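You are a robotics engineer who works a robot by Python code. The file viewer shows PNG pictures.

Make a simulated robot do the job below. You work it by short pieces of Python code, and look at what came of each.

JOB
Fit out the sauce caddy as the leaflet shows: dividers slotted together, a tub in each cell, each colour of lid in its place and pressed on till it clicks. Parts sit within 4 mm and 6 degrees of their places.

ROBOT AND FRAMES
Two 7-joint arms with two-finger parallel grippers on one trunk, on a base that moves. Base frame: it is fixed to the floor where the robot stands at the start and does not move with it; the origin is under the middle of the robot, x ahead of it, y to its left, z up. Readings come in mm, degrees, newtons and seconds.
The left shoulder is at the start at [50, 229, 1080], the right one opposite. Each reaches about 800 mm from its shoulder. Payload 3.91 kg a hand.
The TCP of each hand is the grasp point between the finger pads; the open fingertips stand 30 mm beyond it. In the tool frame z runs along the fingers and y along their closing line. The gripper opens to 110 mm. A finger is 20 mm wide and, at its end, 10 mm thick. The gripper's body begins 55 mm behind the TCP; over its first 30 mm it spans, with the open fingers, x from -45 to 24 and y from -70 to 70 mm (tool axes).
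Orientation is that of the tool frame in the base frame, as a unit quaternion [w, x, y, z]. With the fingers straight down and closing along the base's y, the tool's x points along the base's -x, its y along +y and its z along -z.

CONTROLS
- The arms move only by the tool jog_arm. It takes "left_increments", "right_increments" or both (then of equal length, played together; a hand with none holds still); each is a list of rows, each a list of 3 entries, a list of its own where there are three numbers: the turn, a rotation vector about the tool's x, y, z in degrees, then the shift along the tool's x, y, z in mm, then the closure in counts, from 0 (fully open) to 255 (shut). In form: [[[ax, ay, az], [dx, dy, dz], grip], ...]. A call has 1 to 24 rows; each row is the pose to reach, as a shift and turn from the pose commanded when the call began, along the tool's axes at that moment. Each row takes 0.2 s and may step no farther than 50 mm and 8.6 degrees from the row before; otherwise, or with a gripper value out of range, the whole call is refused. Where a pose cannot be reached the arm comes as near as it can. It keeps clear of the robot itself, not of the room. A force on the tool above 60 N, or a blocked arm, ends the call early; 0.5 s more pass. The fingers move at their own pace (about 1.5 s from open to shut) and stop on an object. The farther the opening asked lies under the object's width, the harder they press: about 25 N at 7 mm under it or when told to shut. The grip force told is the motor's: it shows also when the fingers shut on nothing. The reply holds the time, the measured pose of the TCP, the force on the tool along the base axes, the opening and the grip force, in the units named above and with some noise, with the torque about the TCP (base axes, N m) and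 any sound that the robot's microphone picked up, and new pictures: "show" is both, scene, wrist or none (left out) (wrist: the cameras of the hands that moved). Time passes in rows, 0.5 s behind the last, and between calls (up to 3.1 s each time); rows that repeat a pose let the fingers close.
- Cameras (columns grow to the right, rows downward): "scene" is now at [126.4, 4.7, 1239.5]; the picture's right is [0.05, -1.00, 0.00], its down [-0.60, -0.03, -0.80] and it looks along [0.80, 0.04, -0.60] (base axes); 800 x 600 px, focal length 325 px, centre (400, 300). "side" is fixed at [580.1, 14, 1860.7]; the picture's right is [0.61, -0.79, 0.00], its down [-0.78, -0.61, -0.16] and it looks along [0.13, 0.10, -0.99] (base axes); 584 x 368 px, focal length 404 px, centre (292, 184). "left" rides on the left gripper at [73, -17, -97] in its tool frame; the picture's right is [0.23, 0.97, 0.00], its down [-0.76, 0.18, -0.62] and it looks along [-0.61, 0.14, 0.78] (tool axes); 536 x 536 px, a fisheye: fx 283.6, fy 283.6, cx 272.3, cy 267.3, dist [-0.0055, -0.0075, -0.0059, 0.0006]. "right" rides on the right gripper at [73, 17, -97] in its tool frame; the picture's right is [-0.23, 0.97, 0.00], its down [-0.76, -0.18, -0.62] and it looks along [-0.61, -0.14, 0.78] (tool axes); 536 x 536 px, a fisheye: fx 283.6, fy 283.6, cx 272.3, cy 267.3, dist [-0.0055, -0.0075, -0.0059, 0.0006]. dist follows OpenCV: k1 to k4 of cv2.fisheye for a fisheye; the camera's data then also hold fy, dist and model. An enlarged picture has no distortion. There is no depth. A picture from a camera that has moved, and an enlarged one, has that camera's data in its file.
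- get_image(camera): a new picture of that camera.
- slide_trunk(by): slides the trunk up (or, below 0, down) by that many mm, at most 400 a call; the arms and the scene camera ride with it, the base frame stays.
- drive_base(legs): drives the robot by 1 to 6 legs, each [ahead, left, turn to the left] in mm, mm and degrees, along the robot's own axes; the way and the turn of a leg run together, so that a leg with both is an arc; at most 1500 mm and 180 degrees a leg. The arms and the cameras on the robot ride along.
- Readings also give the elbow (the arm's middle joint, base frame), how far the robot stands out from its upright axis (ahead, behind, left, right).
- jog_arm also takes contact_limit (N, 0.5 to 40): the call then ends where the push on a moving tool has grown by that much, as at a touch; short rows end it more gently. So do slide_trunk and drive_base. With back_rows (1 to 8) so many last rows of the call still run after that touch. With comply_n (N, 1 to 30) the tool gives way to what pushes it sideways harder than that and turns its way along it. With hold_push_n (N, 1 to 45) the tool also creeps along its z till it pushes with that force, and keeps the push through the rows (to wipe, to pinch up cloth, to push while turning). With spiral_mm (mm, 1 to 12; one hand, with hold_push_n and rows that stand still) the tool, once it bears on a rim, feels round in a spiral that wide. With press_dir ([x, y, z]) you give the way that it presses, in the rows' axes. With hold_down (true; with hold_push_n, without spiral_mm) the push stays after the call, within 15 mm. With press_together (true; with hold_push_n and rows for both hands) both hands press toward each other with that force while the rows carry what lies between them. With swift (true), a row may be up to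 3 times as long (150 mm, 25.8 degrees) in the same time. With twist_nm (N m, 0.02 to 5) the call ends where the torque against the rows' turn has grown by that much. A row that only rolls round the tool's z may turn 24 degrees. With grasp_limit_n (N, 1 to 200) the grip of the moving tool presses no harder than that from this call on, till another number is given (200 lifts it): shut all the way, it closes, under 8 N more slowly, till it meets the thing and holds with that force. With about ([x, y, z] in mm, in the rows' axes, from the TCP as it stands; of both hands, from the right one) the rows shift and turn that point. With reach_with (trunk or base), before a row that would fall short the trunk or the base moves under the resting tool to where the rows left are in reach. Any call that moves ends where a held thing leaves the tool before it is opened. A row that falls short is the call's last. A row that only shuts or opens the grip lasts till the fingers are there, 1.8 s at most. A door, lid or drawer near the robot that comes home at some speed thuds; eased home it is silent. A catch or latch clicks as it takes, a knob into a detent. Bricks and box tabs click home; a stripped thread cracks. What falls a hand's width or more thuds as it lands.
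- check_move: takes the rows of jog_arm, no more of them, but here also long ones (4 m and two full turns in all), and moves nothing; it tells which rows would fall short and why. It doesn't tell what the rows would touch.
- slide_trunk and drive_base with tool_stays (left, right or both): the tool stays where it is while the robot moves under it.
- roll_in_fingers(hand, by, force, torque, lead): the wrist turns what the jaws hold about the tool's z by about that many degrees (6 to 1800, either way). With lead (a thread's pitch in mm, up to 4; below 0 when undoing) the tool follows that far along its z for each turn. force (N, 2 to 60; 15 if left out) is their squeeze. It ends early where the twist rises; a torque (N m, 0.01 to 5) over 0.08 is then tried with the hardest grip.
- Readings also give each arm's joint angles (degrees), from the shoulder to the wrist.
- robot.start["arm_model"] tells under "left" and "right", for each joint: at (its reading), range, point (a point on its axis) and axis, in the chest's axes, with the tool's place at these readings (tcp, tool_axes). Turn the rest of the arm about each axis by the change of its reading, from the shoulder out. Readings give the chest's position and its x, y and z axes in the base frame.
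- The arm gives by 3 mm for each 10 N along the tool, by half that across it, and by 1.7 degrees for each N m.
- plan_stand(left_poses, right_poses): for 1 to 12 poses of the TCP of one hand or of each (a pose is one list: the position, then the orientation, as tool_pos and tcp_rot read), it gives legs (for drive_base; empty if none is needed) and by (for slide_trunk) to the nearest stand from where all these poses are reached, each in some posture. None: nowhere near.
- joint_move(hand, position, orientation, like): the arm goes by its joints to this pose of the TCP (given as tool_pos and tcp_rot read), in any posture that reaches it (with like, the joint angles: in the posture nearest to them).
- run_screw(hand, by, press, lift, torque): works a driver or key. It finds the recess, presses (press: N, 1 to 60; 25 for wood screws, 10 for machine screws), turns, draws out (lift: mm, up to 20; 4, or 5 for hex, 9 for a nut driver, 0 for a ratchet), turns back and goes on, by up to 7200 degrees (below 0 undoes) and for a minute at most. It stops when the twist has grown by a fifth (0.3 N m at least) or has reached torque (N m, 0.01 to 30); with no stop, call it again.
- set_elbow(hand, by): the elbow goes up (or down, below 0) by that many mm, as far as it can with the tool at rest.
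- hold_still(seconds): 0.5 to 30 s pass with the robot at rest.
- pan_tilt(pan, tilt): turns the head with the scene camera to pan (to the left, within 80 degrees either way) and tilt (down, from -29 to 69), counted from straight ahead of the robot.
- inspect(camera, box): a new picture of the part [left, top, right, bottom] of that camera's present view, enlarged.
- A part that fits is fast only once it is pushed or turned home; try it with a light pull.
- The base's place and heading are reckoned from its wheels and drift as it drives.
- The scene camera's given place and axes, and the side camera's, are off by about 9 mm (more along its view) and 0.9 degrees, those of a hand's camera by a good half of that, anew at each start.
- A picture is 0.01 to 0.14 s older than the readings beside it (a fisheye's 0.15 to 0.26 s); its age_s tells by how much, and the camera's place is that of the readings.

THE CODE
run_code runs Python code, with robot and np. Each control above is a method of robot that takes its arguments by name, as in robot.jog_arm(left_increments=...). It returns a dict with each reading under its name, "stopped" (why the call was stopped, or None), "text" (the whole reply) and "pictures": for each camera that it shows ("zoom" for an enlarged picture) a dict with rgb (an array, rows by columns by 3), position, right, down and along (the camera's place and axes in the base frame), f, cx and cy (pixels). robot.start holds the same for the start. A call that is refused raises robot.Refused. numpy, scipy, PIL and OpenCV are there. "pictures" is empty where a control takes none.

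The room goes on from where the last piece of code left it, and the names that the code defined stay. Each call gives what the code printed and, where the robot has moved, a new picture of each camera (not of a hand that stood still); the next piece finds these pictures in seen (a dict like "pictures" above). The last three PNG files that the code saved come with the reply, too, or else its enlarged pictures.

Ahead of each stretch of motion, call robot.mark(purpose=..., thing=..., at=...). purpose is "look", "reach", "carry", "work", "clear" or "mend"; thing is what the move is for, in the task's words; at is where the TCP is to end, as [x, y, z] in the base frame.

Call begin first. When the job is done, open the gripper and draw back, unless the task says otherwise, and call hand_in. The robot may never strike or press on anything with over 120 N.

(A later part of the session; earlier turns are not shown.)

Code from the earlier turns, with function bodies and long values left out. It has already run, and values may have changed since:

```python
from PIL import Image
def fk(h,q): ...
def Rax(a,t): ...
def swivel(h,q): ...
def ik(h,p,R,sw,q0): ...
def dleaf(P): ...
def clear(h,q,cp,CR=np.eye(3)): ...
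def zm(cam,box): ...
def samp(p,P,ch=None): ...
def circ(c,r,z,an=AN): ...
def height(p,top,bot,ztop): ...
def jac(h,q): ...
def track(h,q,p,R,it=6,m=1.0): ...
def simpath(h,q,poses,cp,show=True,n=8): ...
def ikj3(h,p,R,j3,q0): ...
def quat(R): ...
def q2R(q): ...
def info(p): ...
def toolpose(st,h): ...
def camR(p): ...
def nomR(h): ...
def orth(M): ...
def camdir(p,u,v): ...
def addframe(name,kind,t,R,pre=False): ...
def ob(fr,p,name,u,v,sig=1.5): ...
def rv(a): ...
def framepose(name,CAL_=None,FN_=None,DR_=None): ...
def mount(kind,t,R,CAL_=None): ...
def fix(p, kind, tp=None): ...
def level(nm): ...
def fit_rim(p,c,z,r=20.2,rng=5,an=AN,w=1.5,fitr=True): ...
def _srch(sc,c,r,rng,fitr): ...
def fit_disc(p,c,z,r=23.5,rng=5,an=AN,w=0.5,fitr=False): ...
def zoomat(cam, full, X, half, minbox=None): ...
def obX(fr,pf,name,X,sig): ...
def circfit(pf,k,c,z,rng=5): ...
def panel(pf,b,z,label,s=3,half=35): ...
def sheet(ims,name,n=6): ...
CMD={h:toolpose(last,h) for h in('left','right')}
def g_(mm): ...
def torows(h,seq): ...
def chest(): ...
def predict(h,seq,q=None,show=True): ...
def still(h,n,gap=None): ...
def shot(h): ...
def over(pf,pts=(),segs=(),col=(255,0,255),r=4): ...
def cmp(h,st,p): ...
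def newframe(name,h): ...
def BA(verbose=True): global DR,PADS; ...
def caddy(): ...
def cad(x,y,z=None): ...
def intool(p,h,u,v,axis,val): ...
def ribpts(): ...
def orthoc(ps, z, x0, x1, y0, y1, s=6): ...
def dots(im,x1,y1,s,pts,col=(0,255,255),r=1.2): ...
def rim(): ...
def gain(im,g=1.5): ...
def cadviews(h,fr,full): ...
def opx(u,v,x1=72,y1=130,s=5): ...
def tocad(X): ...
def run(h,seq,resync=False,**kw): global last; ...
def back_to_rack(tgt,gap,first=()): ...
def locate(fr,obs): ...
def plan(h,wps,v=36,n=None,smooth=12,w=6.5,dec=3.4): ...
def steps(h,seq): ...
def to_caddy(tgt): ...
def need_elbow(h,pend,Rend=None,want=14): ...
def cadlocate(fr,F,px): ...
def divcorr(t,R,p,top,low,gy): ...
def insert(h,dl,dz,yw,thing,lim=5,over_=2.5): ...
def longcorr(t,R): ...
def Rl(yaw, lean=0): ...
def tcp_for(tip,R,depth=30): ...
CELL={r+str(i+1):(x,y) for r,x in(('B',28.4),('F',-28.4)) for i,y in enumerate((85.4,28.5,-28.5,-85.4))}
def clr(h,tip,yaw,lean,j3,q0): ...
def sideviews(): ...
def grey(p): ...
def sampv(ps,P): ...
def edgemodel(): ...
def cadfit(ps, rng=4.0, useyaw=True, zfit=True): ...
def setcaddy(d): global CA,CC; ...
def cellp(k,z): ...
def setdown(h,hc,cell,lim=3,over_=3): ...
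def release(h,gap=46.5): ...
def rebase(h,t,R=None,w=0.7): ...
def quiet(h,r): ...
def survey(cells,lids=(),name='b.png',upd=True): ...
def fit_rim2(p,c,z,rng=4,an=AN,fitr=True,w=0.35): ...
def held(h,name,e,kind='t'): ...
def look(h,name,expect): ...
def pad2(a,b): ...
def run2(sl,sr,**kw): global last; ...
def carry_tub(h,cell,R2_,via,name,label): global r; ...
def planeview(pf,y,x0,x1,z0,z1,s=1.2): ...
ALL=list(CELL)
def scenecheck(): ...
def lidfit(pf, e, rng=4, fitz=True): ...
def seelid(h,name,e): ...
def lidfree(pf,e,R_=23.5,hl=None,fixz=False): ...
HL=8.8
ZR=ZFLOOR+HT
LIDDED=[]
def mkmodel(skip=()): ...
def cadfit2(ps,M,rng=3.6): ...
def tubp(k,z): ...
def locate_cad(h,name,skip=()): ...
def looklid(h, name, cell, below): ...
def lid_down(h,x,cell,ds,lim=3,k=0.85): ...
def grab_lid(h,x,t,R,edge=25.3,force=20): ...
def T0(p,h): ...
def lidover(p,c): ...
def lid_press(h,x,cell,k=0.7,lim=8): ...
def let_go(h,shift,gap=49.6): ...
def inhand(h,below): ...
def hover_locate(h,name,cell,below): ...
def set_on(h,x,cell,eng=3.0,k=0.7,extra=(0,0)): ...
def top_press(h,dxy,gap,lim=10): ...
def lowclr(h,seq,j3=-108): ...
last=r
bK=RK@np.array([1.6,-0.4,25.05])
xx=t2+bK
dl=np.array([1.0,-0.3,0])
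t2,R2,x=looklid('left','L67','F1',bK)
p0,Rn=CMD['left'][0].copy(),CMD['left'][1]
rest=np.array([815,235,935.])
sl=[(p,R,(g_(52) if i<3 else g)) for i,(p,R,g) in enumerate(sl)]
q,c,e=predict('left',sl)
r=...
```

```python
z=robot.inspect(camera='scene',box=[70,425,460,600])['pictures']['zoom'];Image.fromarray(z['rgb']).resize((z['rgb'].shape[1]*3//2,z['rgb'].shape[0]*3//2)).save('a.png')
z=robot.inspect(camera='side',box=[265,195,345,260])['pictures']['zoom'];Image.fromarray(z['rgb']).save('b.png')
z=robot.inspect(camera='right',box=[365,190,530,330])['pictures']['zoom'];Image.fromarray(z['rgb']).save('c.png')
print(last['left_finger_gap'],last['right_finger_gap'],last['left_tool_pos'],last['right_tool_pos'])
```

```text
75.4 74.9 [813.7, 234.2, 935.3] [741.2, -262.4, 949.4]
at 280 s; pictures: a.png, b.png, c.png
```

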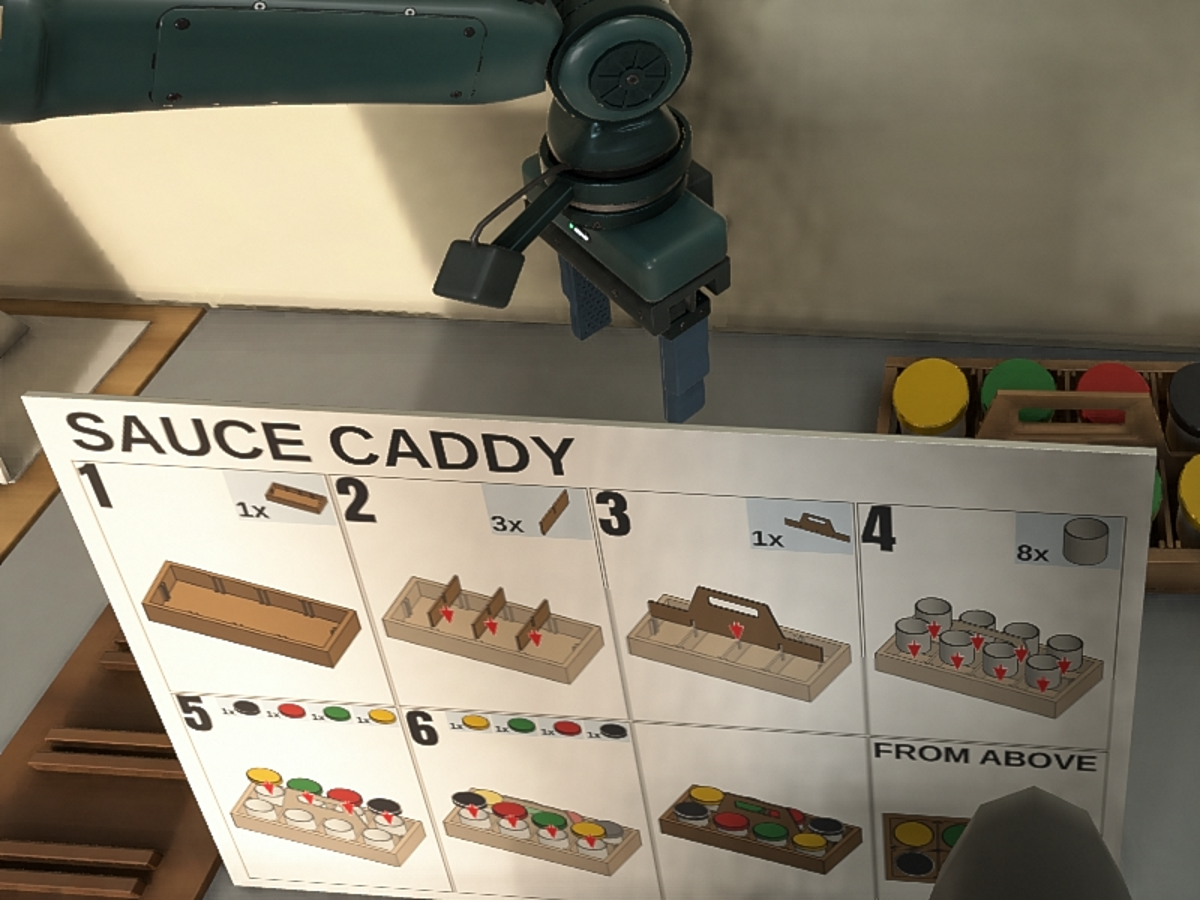

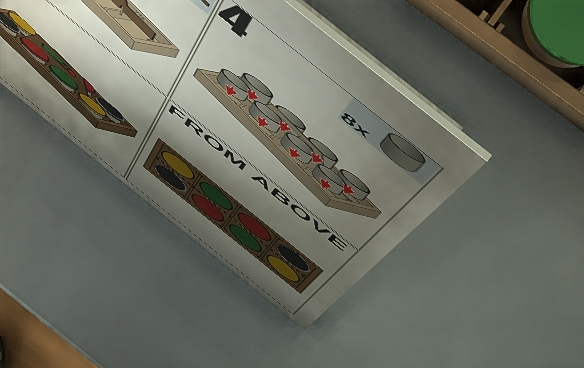

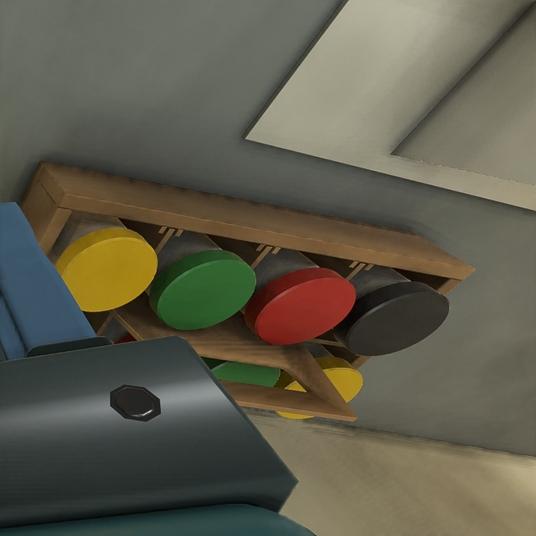

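Request:
hand_in()

```text
Handed in.
```

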